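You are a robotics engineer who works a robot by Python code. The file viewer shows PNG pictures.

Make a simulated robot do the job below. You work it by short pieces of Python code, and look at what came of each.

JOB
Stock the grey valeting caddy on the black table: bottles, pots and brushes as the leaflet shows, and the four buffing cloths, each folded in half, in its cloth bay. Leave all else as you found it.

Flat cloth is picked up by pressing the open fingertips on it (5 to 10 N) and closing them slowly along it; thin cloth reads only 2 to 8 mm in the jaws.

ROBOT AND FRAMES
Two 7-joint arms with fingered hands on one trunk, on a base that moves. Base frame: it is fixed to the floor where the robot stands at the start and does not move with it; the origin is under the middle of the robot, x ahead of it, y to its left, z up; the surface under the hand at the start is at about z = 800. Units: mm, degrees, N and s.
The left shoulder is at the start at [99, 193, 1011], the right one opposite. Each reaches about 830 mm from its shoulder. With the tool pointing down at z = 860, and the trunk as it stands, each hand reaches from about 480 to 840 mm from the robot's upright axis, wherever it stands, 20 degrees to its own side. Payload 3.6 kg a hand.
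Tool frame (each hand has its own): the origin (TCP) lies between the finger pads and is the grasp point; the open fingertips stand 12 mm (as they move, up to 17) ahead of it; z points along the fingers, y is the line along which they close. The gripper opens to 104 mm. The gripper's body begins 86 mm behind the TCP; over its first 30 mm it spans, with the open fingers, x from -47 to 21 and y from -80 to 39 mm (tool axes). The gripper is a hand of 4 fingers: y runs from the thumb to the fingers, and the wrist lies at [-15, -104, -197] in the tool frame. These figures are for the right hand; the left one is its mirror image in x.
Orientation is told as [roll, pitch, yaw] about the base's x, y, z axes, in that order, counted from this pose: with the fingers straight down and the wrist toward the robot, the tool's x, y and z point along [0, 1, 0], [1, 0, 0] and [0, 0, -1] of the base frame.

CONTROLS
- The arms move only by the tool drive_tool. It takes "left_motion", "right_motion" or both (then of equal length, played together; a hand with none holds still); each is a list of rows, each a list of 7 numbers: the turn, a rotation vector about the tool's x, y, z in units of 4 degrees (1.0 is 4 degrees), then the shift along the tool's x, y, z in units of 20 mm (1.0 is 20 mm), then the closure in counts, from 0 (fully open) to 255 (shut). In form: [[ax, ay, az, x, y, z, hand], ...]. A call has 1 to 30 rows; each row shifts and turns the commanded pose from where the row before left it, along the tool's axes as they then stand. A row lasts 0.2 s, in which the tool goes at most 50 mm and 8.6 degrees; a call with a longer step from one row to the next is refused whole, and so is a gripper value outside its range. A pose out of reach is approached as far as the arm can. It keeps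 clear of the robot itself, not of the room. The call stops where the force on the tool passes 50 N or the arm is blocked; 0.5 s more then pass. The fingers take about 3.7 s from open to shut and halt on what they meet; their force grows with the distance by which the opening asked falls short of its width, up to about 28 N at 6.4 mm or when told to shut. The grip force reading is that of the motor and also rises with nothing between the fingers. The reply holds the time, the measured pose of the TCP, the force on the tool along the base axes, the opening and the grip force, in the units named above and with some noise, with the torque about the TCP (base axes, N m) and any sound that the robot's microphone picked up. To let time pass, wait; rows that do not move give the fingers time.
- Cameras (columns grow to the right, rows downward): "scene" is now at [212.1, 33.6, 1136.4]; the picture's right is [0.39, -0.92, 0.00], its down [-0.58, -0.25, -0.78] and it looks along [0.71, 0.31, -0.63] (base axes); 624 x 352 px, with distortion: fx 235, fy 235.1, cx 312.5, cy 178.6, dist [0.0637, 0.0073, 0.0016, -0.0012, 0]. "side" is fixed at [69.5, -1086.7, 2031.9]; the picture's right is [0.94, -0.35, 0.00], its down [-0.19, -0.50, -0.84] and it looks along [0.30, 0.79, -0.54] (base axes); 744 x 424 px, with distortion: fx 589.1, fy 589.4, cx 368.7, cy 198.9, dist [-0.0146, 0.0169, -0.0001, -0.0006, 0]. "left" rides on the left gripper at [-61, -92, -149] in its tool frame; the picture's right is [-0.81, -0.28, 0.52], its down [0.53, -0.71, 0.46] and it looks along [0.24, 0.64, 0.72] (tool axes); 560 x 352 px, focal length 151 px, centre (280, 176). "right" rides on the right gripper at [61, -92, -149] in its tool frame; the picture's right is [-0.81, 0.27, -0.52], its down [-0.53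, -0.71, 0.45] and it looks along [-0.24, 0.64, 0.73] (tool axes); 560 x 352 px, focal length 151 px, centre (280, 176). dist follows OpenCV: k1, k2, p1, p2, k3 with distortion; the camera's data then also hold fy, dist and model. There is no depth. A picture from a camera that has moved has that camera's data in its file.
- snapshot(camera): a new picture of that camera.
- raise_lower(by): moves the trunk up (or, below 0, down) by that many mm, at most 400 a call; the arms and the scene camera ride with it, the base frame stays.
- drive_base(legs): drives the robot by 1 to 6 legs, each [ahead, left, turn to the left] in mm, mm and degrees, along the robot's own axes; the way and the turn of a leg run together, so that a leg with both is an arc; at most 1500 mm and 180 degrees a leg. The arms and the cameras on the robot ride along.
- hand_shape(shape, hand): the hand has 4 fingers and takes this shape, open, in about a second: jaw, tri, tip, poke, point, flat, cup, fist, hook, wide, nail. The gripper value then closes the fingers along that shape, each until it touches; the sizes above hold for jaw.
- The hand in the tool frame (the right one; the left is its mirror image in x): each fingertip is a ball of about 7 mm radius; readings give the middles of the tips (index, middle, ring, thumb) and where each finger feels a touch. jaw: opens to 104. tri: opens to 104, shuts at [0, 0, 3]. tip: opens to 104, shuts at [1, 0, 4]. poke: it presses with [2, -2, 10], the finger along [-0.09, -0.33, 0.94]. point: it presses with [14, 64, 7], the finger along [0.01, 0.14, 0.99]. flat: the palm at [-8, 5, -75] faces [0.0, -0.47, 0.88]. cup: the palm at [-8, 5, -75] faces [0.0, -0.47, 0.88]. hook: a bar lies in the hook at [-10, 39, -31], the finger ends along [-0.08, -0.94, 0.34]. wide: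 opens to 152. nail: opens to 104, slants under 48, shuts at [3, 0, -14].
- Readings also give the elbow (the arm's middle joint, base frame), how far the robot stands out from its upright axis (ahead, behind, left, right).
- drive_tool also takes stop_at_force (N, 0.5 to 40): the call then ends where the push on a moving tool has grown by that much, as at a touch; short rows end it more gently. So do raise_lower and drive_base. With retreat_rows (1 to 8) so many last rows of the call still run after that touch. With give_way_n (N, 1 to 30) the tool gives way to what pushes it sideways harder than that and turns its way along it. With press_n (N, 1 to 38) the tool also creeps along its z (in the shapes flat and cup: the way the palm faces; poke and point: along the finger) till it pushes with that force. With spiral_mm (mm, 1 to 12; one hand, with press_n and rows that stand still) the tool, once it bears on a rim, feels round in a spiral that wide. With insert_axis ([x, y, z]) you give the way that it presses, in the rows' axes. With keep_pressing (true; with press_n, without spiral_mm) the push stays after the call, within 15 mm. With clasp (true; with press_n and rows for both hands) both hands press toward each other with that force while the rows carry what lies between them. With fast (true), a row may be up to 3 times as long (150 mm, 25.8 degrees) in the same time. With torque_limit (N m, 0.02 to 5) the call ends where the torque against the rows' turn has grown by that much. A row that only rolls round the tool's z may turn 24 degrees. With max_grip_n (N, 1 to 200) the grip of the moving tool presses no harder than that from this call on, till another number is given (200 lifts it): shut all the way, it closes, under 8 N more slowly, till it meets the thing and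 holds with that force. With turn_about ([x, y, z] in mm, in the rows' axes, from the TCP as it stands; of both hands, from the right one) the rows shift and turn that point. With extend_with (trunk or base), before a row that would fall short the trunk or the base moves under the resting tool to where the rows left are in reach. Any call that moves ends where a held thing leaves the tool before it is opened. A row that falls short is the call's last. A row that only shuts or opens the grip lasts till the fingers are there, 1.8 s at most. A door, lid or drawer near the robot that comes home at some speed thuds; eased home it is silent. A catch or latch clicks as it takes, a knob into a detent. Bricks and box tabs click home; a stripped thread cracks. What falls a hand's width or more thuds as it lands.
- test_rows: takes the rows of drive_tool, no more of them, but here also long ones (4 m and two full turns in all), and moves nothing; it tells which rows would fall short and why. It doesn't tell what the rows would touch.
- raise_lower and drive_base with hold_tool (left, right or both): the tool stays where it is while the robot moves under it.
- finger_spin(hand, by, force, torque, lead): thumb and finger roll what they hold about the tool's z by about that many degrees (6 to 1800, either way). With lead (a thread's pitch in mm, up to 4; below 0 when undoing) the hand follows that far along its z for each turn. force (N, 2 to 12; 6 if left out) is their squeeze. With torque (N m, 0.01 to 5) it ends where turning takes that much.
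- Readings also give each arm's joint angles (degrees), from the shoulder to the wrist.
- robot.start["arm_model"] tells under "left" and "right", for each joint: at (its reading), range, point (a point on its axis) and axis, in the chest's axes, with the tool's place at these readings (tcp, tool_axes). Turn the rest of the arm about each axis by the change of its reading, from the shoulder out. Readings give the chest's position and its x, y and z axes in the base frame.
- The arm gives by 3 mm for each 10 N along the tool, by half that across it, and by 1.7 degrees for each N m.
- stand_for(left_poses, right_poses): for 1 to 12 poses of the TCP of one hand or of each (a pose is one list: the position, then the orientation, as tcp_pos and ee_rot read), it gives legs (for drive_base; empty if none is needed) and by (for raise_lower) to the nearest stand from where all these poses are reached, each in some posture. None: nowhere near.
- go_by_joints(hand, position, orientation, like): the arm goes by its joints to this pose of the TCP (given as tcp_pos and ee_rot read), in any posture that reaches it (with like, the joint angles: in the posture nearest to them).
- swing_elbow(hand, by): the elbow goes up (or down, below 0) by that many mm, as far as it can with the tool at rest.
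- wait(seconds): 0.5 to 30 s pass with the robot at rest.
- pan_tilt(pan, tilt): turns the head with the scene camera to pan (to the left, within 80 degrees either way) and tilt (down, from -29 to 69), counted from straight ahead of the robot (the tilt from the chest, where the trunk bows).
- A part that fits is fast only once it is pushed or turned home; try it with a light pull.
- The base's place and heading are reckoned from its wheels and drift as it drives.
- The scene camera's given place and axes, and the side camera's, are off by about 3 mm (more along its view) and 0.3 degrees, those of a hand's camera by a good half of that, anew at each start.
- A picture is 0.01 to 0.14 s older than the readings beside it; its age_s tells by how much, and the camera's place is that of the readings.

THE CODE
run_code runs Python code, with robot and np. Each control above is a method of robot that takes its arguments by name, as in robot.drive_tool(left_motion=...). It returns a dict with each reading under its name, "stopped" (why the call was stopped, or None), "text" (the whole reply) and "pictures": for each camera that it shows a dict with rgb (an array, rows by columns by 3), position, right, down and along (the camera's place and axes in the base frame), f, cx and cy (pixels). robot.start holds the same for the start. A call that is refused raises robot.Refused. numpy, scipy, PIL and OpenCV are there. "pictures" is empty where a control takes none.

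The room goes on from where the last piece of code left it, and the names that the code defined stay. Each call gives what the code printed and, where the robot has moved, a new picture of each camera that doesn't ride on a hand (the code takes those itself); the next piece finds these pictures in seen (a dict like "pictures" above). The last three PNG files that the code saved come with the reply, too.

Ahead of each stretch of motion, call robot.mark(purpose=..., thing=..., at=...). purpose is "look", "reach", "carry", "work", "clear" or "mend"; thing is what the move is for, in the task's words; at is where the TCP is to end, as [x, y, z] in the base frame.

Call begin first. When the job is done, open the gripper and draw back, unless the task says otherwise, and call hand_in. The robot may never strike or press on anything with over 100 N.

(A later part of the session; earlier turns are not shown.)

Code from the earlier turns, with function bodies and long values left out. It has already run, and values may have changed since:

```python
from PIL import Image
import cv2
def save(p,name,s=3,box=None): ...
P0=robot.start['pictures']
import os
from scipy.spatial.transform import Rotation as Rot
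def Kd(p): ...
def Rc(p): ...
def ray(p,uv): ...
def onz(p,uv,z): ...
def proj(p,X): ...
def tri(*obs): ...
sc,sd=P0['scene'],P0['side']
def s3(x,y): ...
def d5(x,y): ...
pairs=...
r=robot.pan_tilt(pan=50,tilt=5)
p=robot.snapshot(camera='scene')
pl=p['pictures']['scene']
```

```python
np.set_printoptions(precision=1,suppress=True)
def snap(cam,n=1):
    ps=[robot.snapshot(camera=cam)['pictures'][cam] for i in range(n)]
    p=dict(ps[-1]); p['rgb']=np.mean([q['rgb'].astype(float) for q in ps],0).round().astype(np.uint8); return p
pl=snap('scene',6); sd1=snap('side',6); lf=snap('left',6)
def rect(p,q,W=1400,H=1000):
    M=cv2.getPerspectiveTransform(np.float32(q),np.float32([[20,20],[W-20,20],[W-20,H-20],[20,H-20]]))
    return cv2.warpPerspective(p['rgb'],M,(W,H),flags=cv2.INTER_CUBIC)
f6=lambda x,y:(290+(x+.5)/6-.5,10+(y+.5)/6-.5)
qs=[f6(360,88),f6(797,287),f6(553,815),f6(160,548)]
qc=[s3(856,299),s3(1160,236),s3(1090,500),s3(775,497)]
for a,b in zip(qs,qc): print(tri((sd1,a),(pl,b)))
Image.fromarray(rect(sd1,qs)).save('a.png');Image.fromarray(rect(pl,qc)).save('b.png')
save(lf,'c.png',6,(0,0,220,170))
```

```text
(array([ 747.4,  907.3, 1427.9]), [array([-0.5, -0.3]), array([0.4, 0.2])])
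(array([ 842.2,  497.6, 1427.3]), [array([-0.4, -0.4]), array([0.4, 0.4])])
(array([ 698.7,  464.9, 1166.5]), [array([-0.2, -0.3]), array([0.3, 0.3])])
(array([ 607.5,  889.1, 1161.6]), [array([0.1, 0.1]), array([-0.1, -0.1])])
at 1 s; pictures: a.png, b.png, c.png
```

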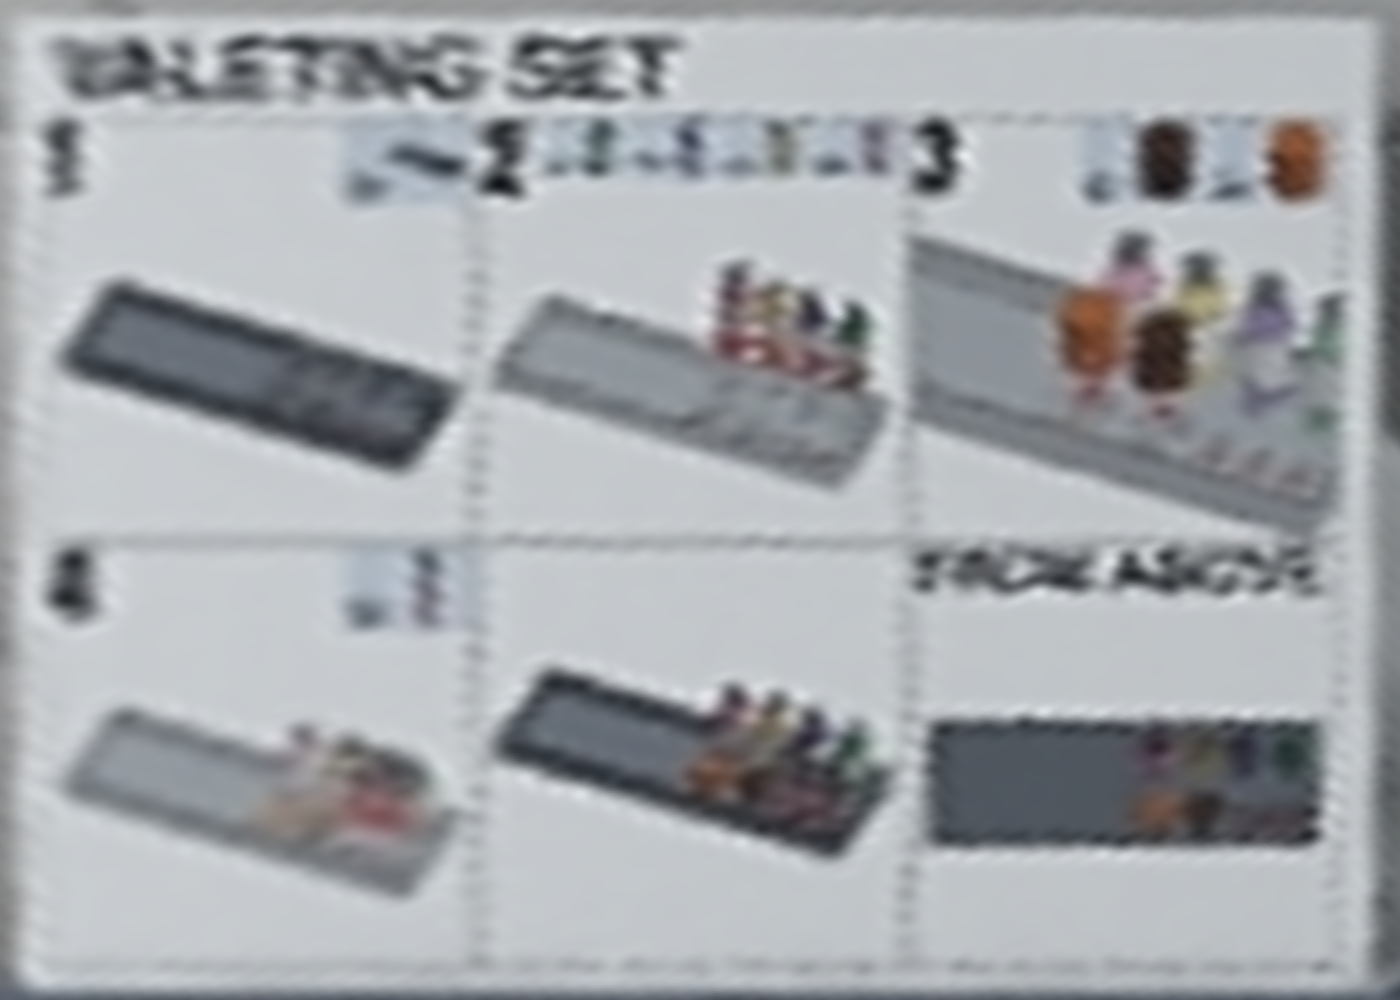

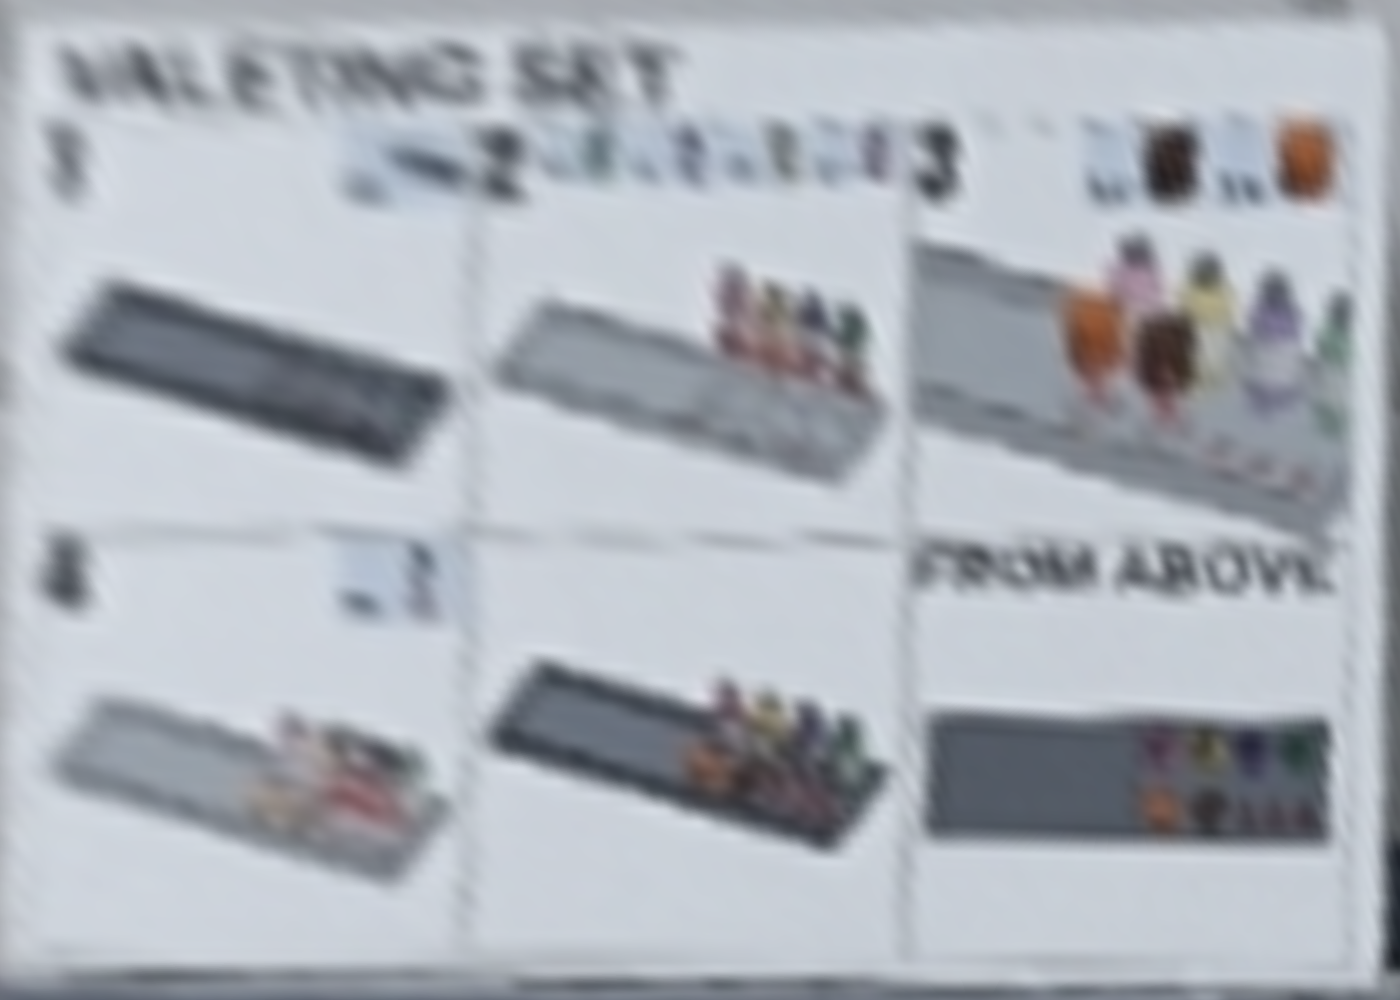

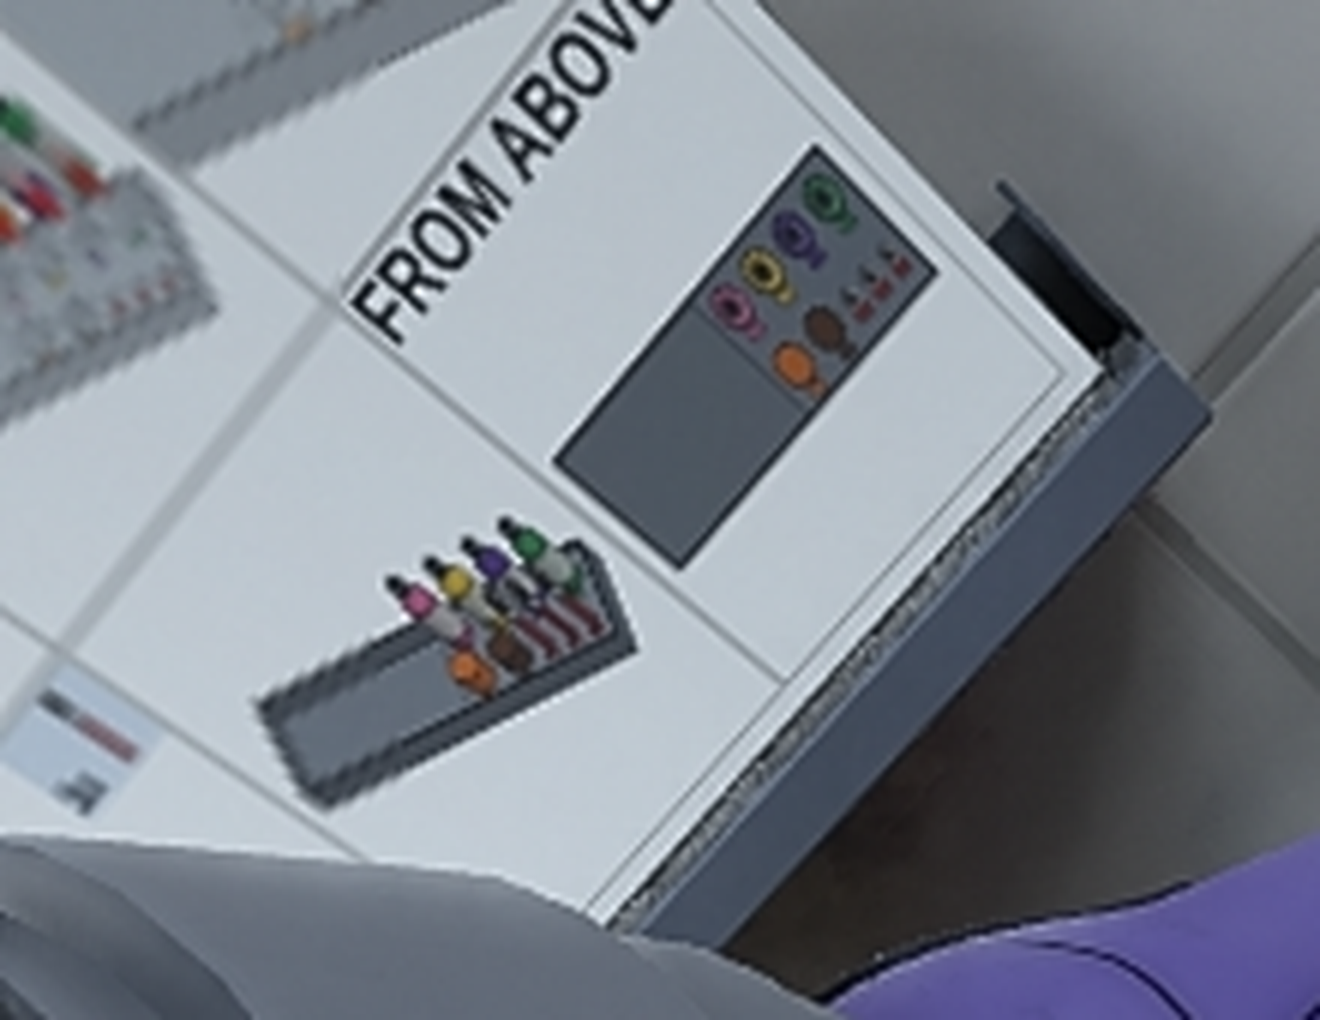

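```python
from PIL import ImageDraw
TH=11.4
def Rz(a): return Rot.from_euler('z',a,degrees=True).as_matrix()
class Fr:  # table frame: u ahead, v left
    def __init__(s,th,o=(0,0,0)): s.th=th; s.o=np.array(o,float); s.R=Rz(th)
    def b(s,X): return np.array(X,float)@s.R.T+s.o
    def t(s,X): return (np.array(X,float)-s.o)@s.R
F=Fr(TH)
def ortho(p,z,u0,u1,v0,v1,s=1.5,grid=50,fr=None):
    fr=fr or F
    H=int((u1-u0)*s);W=int((v1-v0)*s)
    uu,vv=np.meshgrid(u1-(np.arange(H)+.5)/s,v1-(np.arange(W)+.5)/s,indexing='ij')
    X=fr.b(np.stack([uu,vv,np.full_like(uu,z)],-1).reshape(-1,3))
    c=(X-np.array(p['position']))@Rc(p); K,d=Kd(p)
    x=c[:,0]/c[:,2];y=c[:,1]/c[:,2];r2=x*x+y*y
    k=1+d[0]*r2+d[1]*r2**2+d[4]*r2**3
    xd=x*k+2*d[2]*x*y+d[3]*(r2+2*x*x); yd=y*k+d[2]*(r2+2*y*y)+2*d[3]*x*y
    mx=(K[0,0]*xd+K[0,2]);my=(K[1,1]*yd+K[1,2]); mx[c[:,2]<=0]=-10
    im=cv2.remap(p['rgb'],mx.reshape(H,W).astype(np.float32),my.reshape(H,W).astype(np.float32),cv2.INTER_CUBIC)
    if not grid: return im
    I=Image.fromarray(im);D=ImageDraw.Draw(I,'RGBA')
    for u in np.arange(np.ceil(u0/grid)*grid,u1,grid):
        D.line([(0,(u1-u)*s),(W,(u1-u)*s)],fill=(0,255,255,70));D.text((2,(u1-u)*s),str(int(u)),fill=(0,255,255,255))
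    for v in np.arange(np.ceil(v0/grid)*grid,v1,grid):
        D.line([((v1-v)*s,0),((v1-v)*s,H)],fill=(0,255,255,70));D.text(((v1-v)*s+2,2),str(int(v)),fill=(0,255,255,255))
    return I
ortho(sc,798,330,950,-330,950,1.4).save('a.png')
ortho(lf,798,330,950,-330,950,1.4).save('b.png')
ortho(sd1,798,330,950,-330,950,1.4).save('c.png')
```

```text
at 1 s; pictures: a.png, b.png, c.png
```

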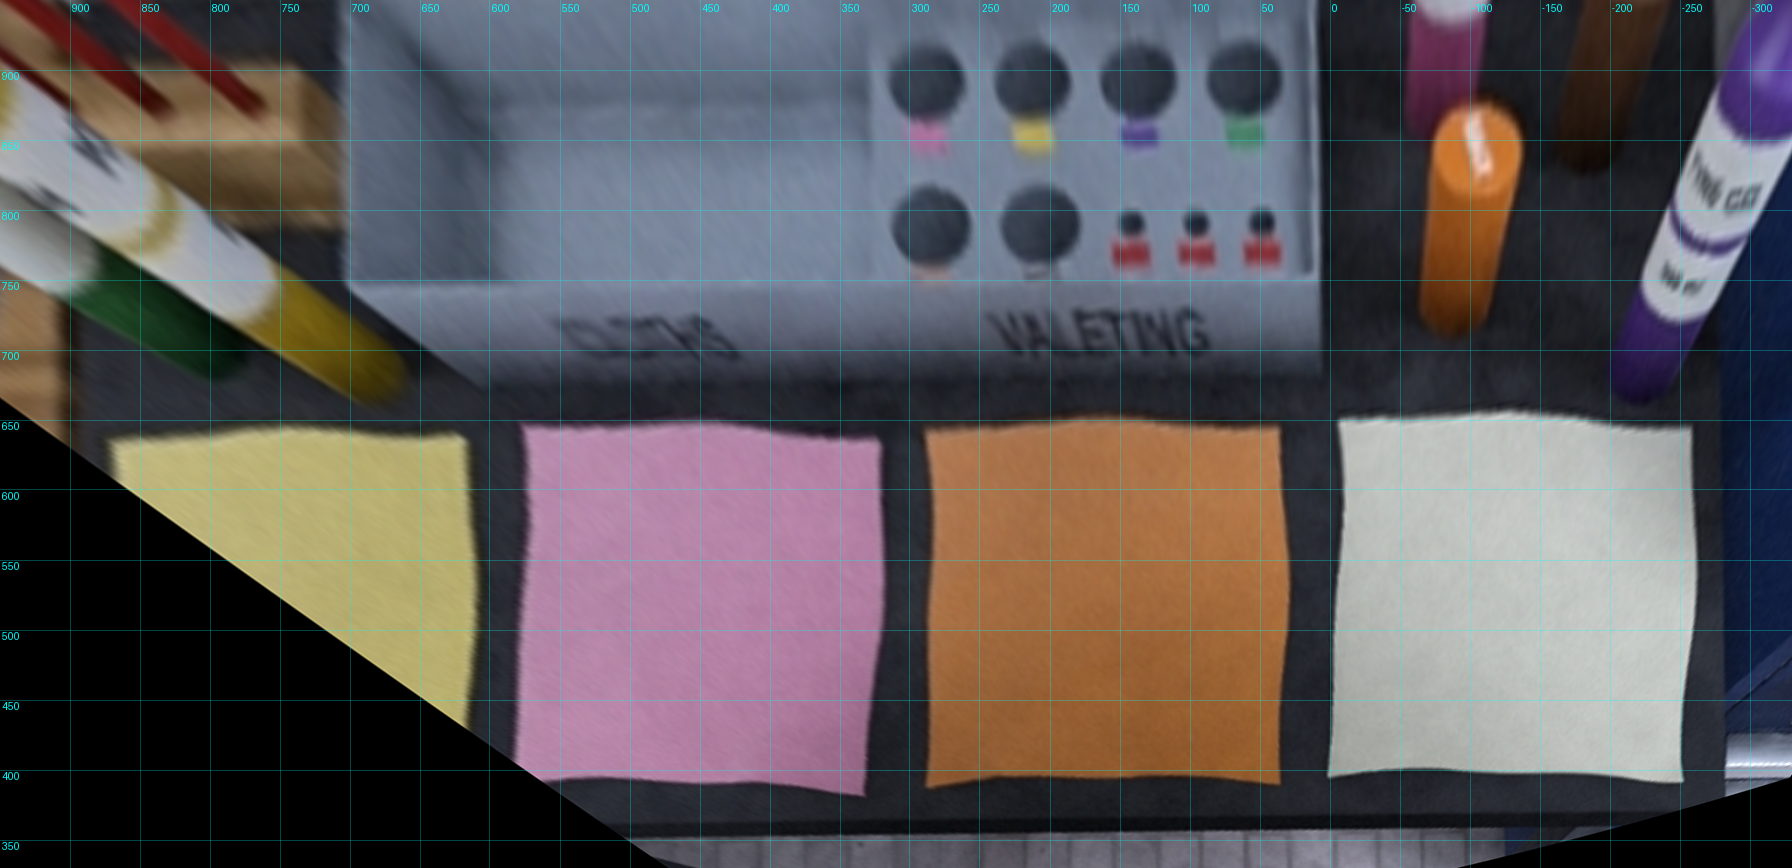

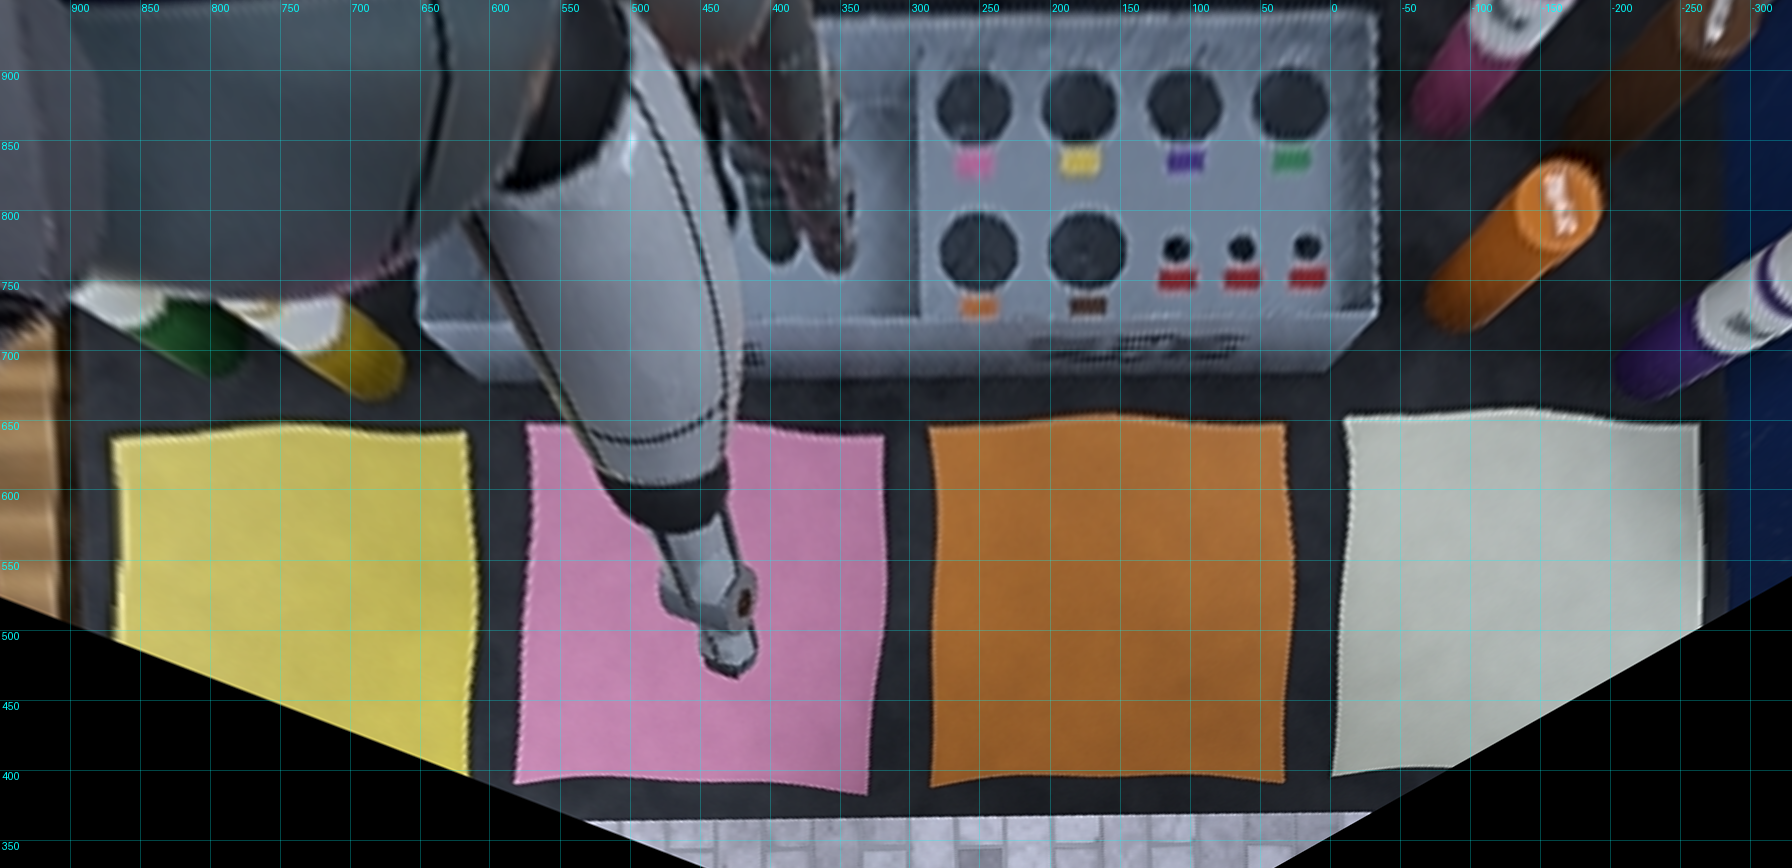

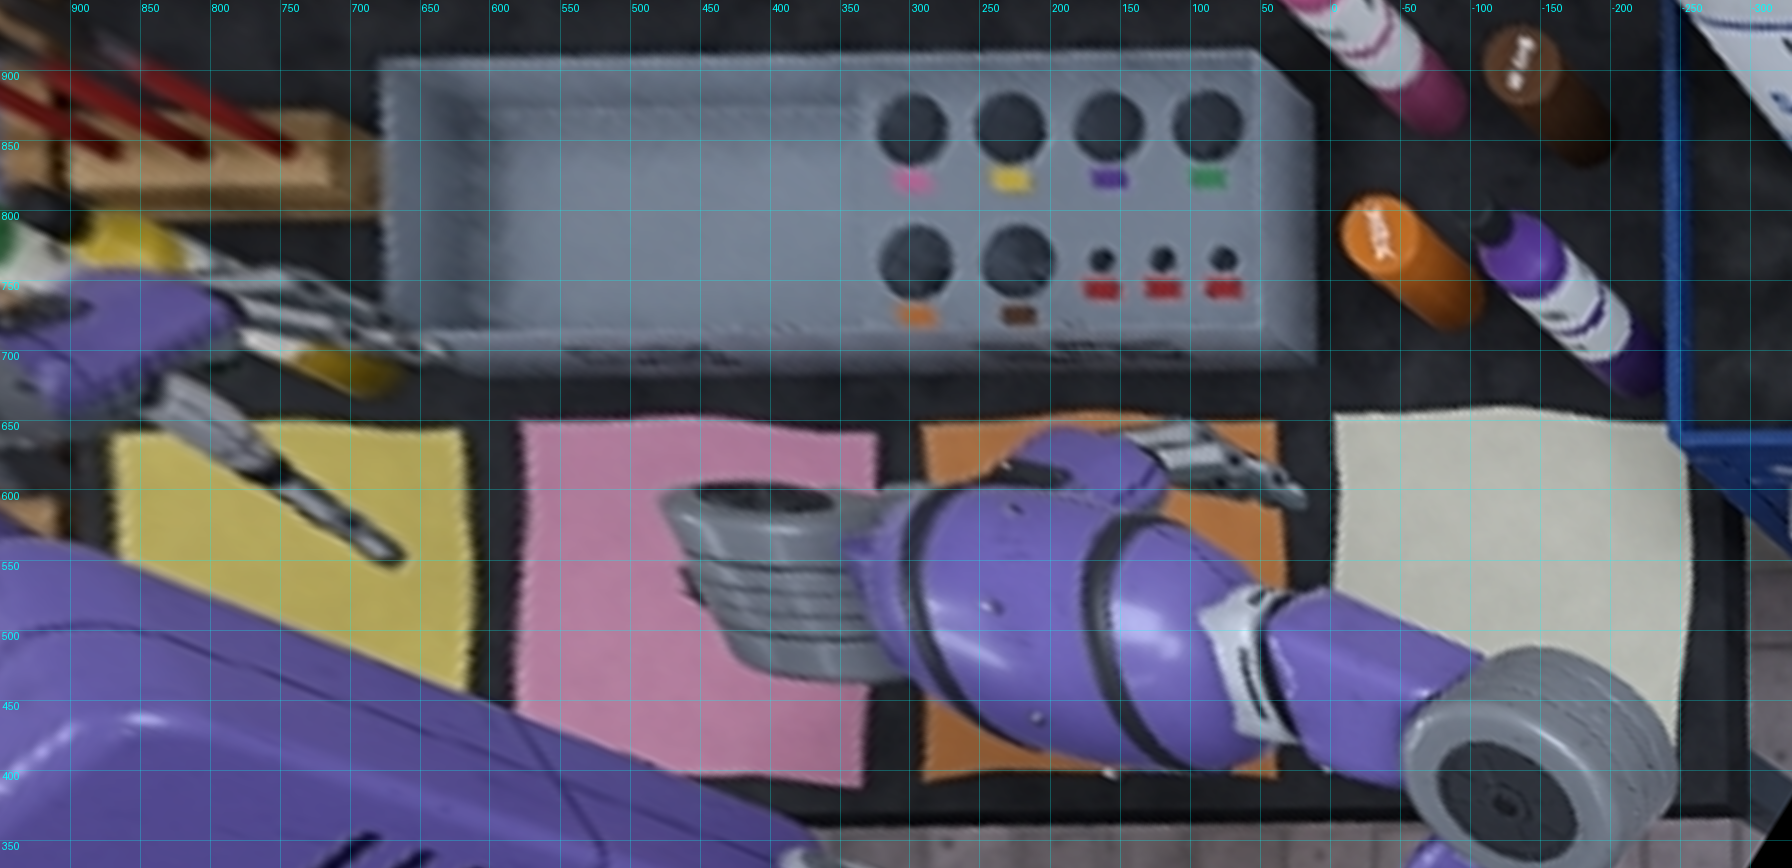

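```python
rt=snap('right',6)
from scipy.optimize import least_squares
from scipy.ndimage import map_coordinates, gaussian_filter
holes0={'pink':(832,263,25),'yellow':(832,194,25),'purple':(832,125,25),'green':(832,56,25),'orange':(739.5,261,26),'brown':(740,189,26),'b1':(741,130,9),'b2':(740.5,87,9),'b3':(740.5,45,9)}
def fitcircle(p,c,r,z,fr=None,search=7,sign=1,angs=None,chan=None):
    fr=fr or F
    g=p['rgb'].astype(float); g=g.mean(2) if chan is None else g@np.array(chan)
    c=np.array(c,float); angs=np.radians(np.arange(0,360,7.5) if angs is None else angs)
    for it in range(3):
        pts=[]
        for a in angs:
            rr=np.arange(max(r-search,1),r+search,.25)
            X=np.stack([c[0]+rr*np.cos(a),c[1]+rr*np.sin(a),np.full_like(rr,z)],-1)
            uv=proj(p,fr.b(X)); 
            if uv.min()<1 or uv[:,0].max()>g.shape[1]-2 or uv[:,1].max()>g.shape[0]-2: continue
            val=map_coordinates(g,[uv[:,1],uv[:,0]],order=3,mode='nearest',prefilter=False)
            d=sign*np.gradient(gaussian_filter(val,2)); i=np.argmax(d)
            if 0<i<len(rr)-1: pts.append(X[i,:2])
        pts=np.array(pts)
        if len(pts)<8: return None
        s=least_squares(lambda q:np.linalg.norm(pts-q[:2],axis=1)-q[2],[c[0],c[1],r],loss='soft_l1',f_scale=.4)
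        c=s.x[:2]; r=s.x[2]; search=max(4,search*.7)
    return c,r,np.median(np.abs(s.fun))
views={'sc':sc,'pl':pl,'side':sd1,'left':lf,'right':rt}
OBS={}
for k,p in views.items():
    for h,(u,v,r_) in holes0.items():
        o=fitcircle(p,(u,v),r_,829,search=7 if r_>10 else 6)
        if o: 
            OBS[k,h]=proj(p,F.b([*o[0],829]))[0]; print(k,h,o[0],round(o[1],1),round(o[2],2))
ims=[np.array(ortho(p,829,670,890,-10,320,2.5)) for p in views.values()]
Image.fromarray(np.vstack([np.hstack(ims[:2]),np.hstack(ims[3:5])])).save('a.png')
```

```text
sc pink [828.5 260.7] 24.6 0.49
sc yellow [829.3 192.2] 25.0 0.48
sc purple [830.1 123.4] 24.6 0.28
sc green [831.2  54.7] 24.4 0.31
sc orange [735.1 257.7] 25.8 0.27
sc brown [736.5 187. ] 25.5 0.25
sc b1 [737.5 127.8] 7.8 0.2
sc b2 [737.1  85.8] 7.8 0.21
sc b3 [738.4  43.1] 8.0 0.24
pl pink [827.7 260. ] 24.6 0.26
pl yellow [828.5 191.3] 24.8 0.23
pl purple [829.9 122.3] 24.7 0.19
pl green [830.5  53.5] 24.7 0.27
pl orange [734.6 256.7] 25.8 0.23
pl brown [735.8 186. ] 25.8 0.26
pl b1 [736.3 127.1] 8.5 0.25
pl b2 [736.7  84.6] 8.8 0.2
side pink [831.9 263.5] 24.8 0.22
side yellow [832.9 195.4] 24.9 0.28
side purple [833.6 126.3] 24.4 0.46
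side green [834.4  57.9] 24.7 0.22
side orange [739.5 260.9] 25.8 0.26
side brown [740.1 189.9] 25.5 0.25
side b1 [741.  131.6] 7.9 0.24
side b2 [741.5  89.2] 8.2 0.24
side b3 [741.8  46.7] 8.5 0.46
left pink [832.5 257.1] 24.9 0.26
left yellow [833.  188.1] 25.0 0.46
left purple [834.3 118.7] 24.4 0.45
left green [834.8  49.3] 24.9 0.32
left orange [738.  253.9] 25.9 0.25
left brown [738.9 182.8] 25.8 0.26
left b1 [739.7 123.7] 8.3 0.26
left b2 [740.3  81.1] 8.2 0.23
left b3 [741.2  38.2] 8.4 0.25
right pink [821.8 255.4] 24.5 0.4
right yellow [822.5 187.6] 24.6 0.42
right purple [823.8 119.8] 24.4 0.47
right green [824.2  51.8] 24.3 0.29
right orange [730.2 252.5] 25.6 0.16
right brown [731.  182.8] 25.5 0.28
right b1 [731.9 124.7] 8.7 0.32
right b2 [732.   82.5] 8.2 0.23
right b3 [732.8  40.7] 8.3 0.23
at 1 s; pictures: a.png
```

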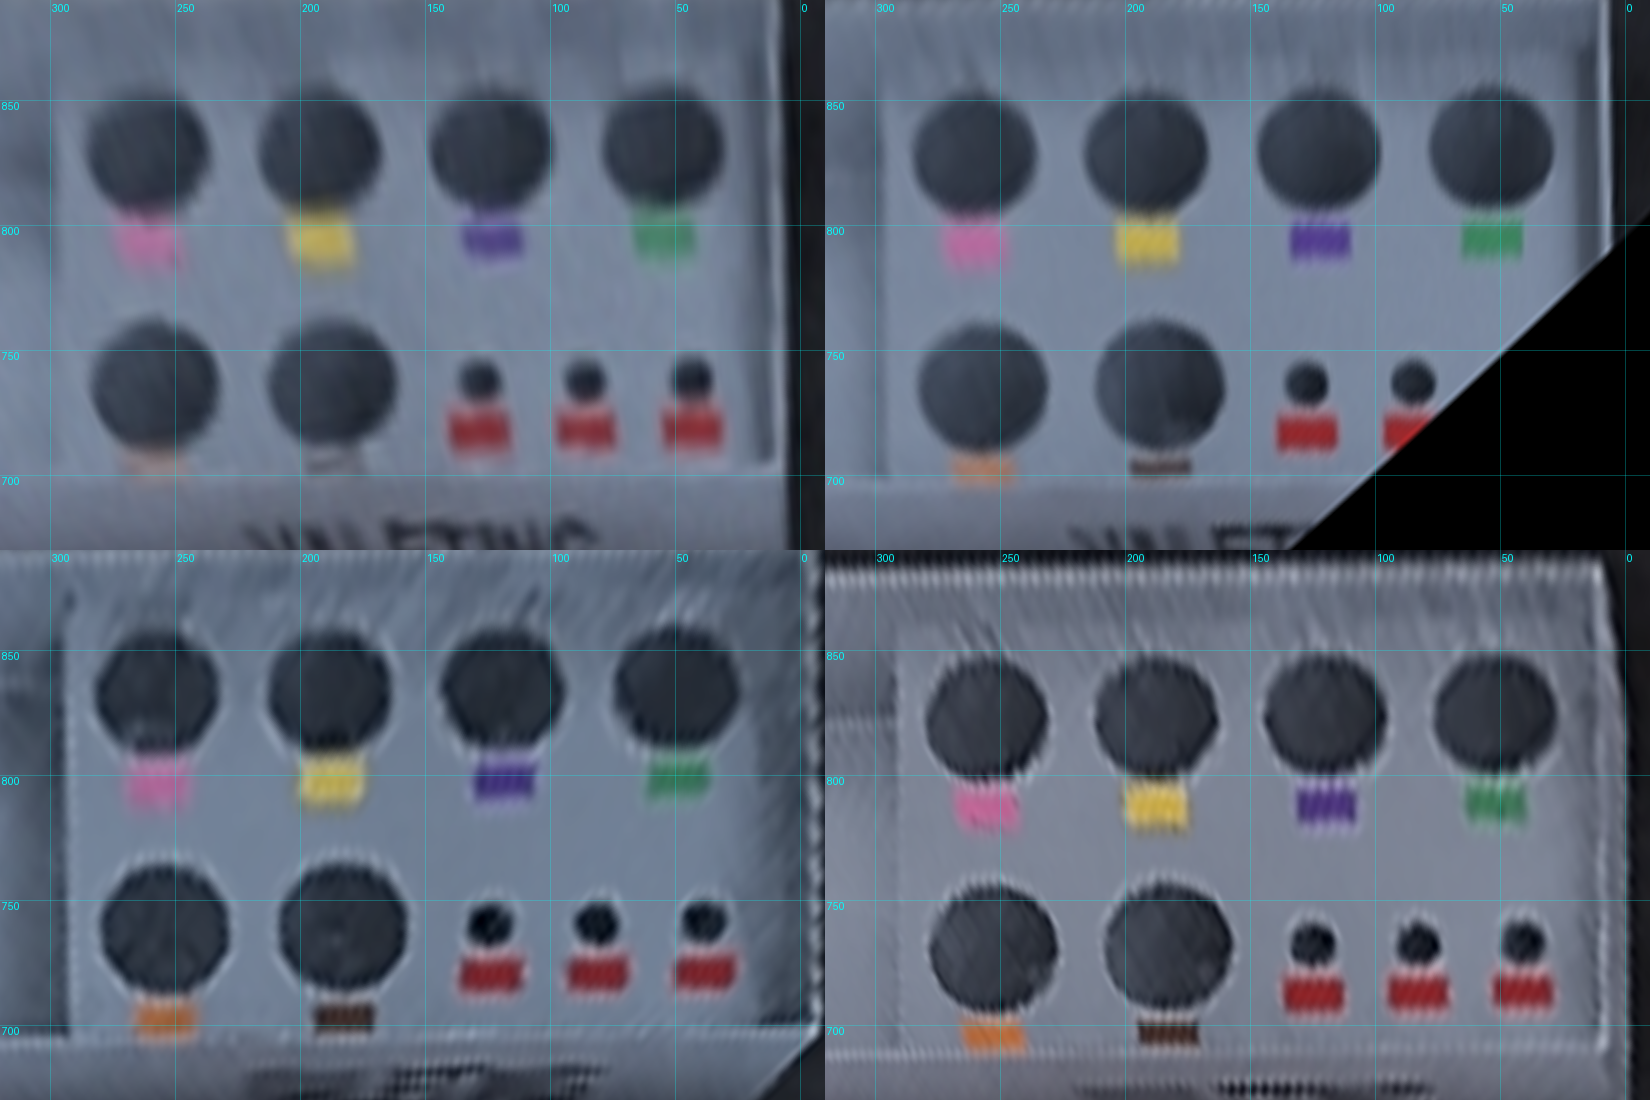

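```python
corn0={'W':{'FL':(652,-6),'FR':(645,-258),'NL':(396,1),'NR':(392,-251)},'O':{'FL':(644,288),'FR':(646,36),'NL':(388,287),'NR':(391,36)},
'P':{'FL':(646,575),'FR':(638,321),'NL':(390,582),'NR':(382,332)},'Y':{'FL':(637,872),'FR':(640,617),'NL':(385,870),'NR':(387,618)}}
def fitcorner(p,c,key,z=798,fr=None):
    fr=fr or F
    g=p['rgb'].astype(float).max(2)
    su=-1 if key[0]=='F' else 1; sv=-1 if key[1]=='L' else 1  # inward
    c=np.array(c,float)
    for it in range(2):
      L=[]
      for ax in (0,1):
        pts=[]
        for t in np.arange(9,40,1.5):
            rr=np.arange(-11,11,.25)
            if ax==0: X=np.stack([c[0]+su*rr,np.full_like(rr,c[1]+sv*t),np.full_like(rr,z)],-1)
            else: X=np.stack([np.full_like(rr,c[0]+su*t),c[1]+sv*rr,np.full_like(rr,z)],-1)
            uv=proj(p,fr.b(X))
            if uv.min()<1 or uv[:,0].max()>g.shape[1]-2 or uv[:,1].max()>g.shape[0]-2: return None
            val=map_coordinates(g,[uv[:,1],uv[:,0]],order=3,prefilter=False)
            d=np.gradient(gaussian_filter(val,2)); i=np.argmax(d)
            if d[i]<.8: return None
            pts.append(X[i,:2])
        pts=np.array(pts); k=np.polyfit(pts[:,1-ax],pts[:,ax],1)
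        if np.std(np.polyval(k,pts[:,1-ax])-pts[:,ax])>.8: return None
        L.append(k)
      c=np.linalg.solve([[1,-L[0][0]],[-L[1][0],1]],[L[0][1],L[1][1]])
    return c
for k,p in views.items():
    for cl,cs in corn0.items():
        for key,c in cs.items():
            o=fitcorner(p,c,key)
            if o is not None and np.linalg.norm(o-c)<14: OBS[k,cl+key]=proj(p,F.b([*o,798]))[0]; print(k,cl+key,o)
def corr(p,e):
    q=dict(p);R=Rc(p);R2=R@Rot.from_rotvec(np.radians(e[3:])).as_matrix()
    q['position']=np.array(p['position'])+R@e[:3];q['right'],q['down'],q['along']=R2.T;return q
camof={'sc':'scene','pl':'scene','side':'side','left':'left','right':'right'}
names=sorted({n for k,n in OBS if sum(1 for kk,nn in OBS if nn==n)>1})
cams=['scene','side','left','right']
def unpack(x):
    E={c:x[6*i:6*i+6] for i,c in enumerate(cams)}; zt,zh=x[24:26]
    X={n:np.array([x[26+2*i],x[27+2*i],zh if n in holes0 else zt]) for i,n in enumerate(names)}
    return E,X
def res(x):
    E,X=unpack(x);V={k:corr(p,E[camof[k]]) for k,p in views.items()};r=[]
    for (k,n),uv in OBS.items():
        if n in X: r+=list((proj(V[k],F.b(X[n]))[0]-uv)/(.12 if n in holes0 else .25))
    for c in cams:
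        s=(2.5,.25) if c in('scene','side') else (1.5,.17)
        r+=list(E[c][:3]/s[0])+list(E[c][3:]/s[1])
    return np.array(r)
x0=np.r_[np.zeros(24),798,829,np.ravel([holes0[n][:2] if n in holes0 else corn0[n[0]][n[1:]] for n in names])]
s=least_squares(res,x0,loss='soft_l1',x_scale='jac');E,X=unpack(s.x)
np.set_printoptions(precision=2,suppress=True)
print(E);print(np.std(s.fun));
for n in X: print(n,X[n])
print(np.sqrt(np.diag(np.linalg.inv(s.jac.T@s.jac)))[:30])
```

```text
sc WFL [650.2  -6.2]
sc WFR [ 644.1 -258.1]
sc WNL [394.8   1.5]
sc WNR [ 389.5 -251. ]
sc OFL [642.2 289.1]
sc OFR [644.9  36.4]
sc ONL [387.6 287.9]
sc ONR [389.2  35.9]
sc PFL [645.3 574.5]
sc PFR [635.3 321.5]
sc PNR [380.8 332.6]
sc YFR [639.5 617.7]
pl OFL [641.2 288.3]
pl PFL [643.9 574.7]
pl PFR [635. 321.]
pl YFL [636.6 872.7]
pl YFR [638.  617.9]
pl YNL [378.  869.9]
pl YNR [381.2 615.1]
side WFL [654.   -2.8]
side OFL [646.5 291.3]
side ONL [392.  289.8]
side PFL [649.  576.6]
side PFR [641.  324.1]
side PNR [386.5 334. ]
side YFL [641.3 870.8]
side YFR [643.5 620. ]
left WFL [652.3 -10.7]
left WFR [ 646.7 -263.3]
left WNL [395.4  -1.8]
left OFL [644.3 286.5]
left OFR [647.6  32.5]
left ONL [387.7 285.1]
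left ONR [390.   32.6]
left PFR [638.5 319.1]
left PNR [381.5 330. ]
left YFL [637.2 871.4]
left YFR [640.4 616.6]
right WFL [646.2  -7.8]
right WFR [ 641.  -257.7]
right WNL [393.6   0.2]
right OFL [638.6 283.8]
right OFR [641.3  34.4]
right ONR [387.9  33.7]
right PFR [632.1 316.9]
{'scene': array([ 1.44,  1.49, -0.11,  0.  ,  0.01,  0.05]), 'side': array([-0.27,  1.57, -0.7 , -0.09, -0.08,  0.11]), 'left': array([ 1.18,  0.72,  1.29, -0.17,  0.25,  0.09]), 'right': array([ 1.25,  0.46, -1.9 ,  0.09, -0.01,  0.05])}
0.42213517590526456
OFL [639.13 285.46 798.97]
OFR [641.88  34.64 798.97]
ONL [385.75 284.62 798.97]
ONR [387.48  34.04 798.97]
PFL [642.04 569.69 798.97]
PFR [632.84 318.33 798.97]
PNR [379.46 329.24 798.97]
WFL [646.6   -7.87 798.97]
WFR [ 640.91 -258.19  798.97]
WNL [392.9   -0.04 798.97]
YFL [633.53 864.28 798.97]
YFR [636.2  612.55 798.97]
b1 [732.41 125.2  830.4 ]
b2 [732.73  83.1  830.4 ]
b3 [733.47  40.99 830.4 ]
brown [731.7  183.58 830.4 ]
green [825.41  52.17 830.4 ]
orange [730.75 253.73 830.4 ]
pink [823.05 256.78 830.4 ]
purple [824.79 120.39 830.4 ]
yellow [823.77 188.74 830.4 ]
[1.15 1.05 0.49 0.07 0.08 0.03 2.18 2.52 2.51 0.08 0.07 0.08 1.21 1.3
 1.   0.08 0.1  0.06 1.31 1.04 0.91 0.11 0.09 0.07 1.55 1.57 1.33 1.63
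 1.36 1.39]
at 1 s; pictures: none, as the robot has not moved
```

```python
CE={k:v.copy() for k,v in E.items()}; XB={k:v.copy() for k,v in X.items()}
V={k:corr(p,CE[camof[k]]) for k,p in views.items()}
def sample(p,X):
    sh=X.shape[:-1]; c=(X.reshape(-1,3)-np.array(p['position']))@Rc(p); K,d=Kd(p)
    x=c[:,0]/c[:,2];y=c[:,1]/c[:,2];r2=x*x+y*y;k=1+d[0]*r2+d[1]*r2**2+d[4]*r2**3
    xd=x*k+2*d[2]*x*y+d[3]*(r2+2*x*x); yd=y*k+d[2]*(r2+2*y*y)+2*d[3]*x*y
    mx=(K[0,0]*xd+K[0,2]);my=(K[1,1]*yd+K[1,2]); mx[c[:,2]<=0]=-10
    return cv2.remap(p['rgb'],mx.reshape(sh).astype(np.float32),my.reshape(sh).astype(np.float32),cv2.INTER_CUBIC)
def upright(p,c,z0=780,z1=980,w=45,s=4,fr=None,gain=1.3,label=''):
    fr=fr or F
    C=fr.b([c[0],c[1],0]); d=C-np.array(p['position']); d[2]=0; d/=np.linalg.norm(d); e=np.array([d[1],-d[0],0])
    zz,ww=np.meshgrid(z1-(np.arange(int((z1-z0)*s))+.5)/s,(np.arange(int(2*w*s))+.5)/s-w,indexing='ij')
    im=sample(p,C+ww[...,None]*e+zz[...,None]*np.array([0,0,1.]))
    I=Image.fromarray(np.clip(im*gain,0,255).astype(np.uint8));D=ImageDraw.Draw(I,'RGBA')
    for z in np.arange(np.ceil(z0/20)*20,z1,20): D.line([(0,(z1-z)*s),(2*w*s,(z1-z)*s)],fill=(0,255,255,60));D.text((1,(z1-z)*s),str(int(z)),fill=(0,255,255,255))
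    for x in np.arange(-np.floor(w/10)*10,w,10): D.line([((x+w)*s,0),((x+w)*s,(z1-z0)*s)],fill=(0,255,255,130 if x==0 else 45))
    D.text((30,2),label+' e=%.2f,%.2f'%tuple((e@fr.R)[:2]),fill=(255,255,0,255))
    return np.array(I)
ob={'pinkB':(868,-79),'purpleB':(682,-222),'orangeP':(731,-90),'brownP':(844,-186),'yellowB':(686,690),'greenB':(700,798)}
Image.fromarray(np.vstack([np.hstack([upright(V[k],ob[n],label=k+n) for k in ['sc','side','left','right']]) for n in ['pinkB','purpleB']])).save('a.png')
Image.fromarray(np.vstack([np.hstack([upright(V[k],ob[n],z1=900,label=k+n) for k in ['sc','side','left','right']]) for n in ['orangeP','brownP']])).save('b.png')
Image.fromarray(np.vstack([np.hstack([upright(V[k],ob[n],label=k+n) for k in ['sc','pl','side','left']]) for n in ['yellowB','greenB']])).save('c.png')
```

```text
at 1 s; pictures: a.png, b.png, c.png
```

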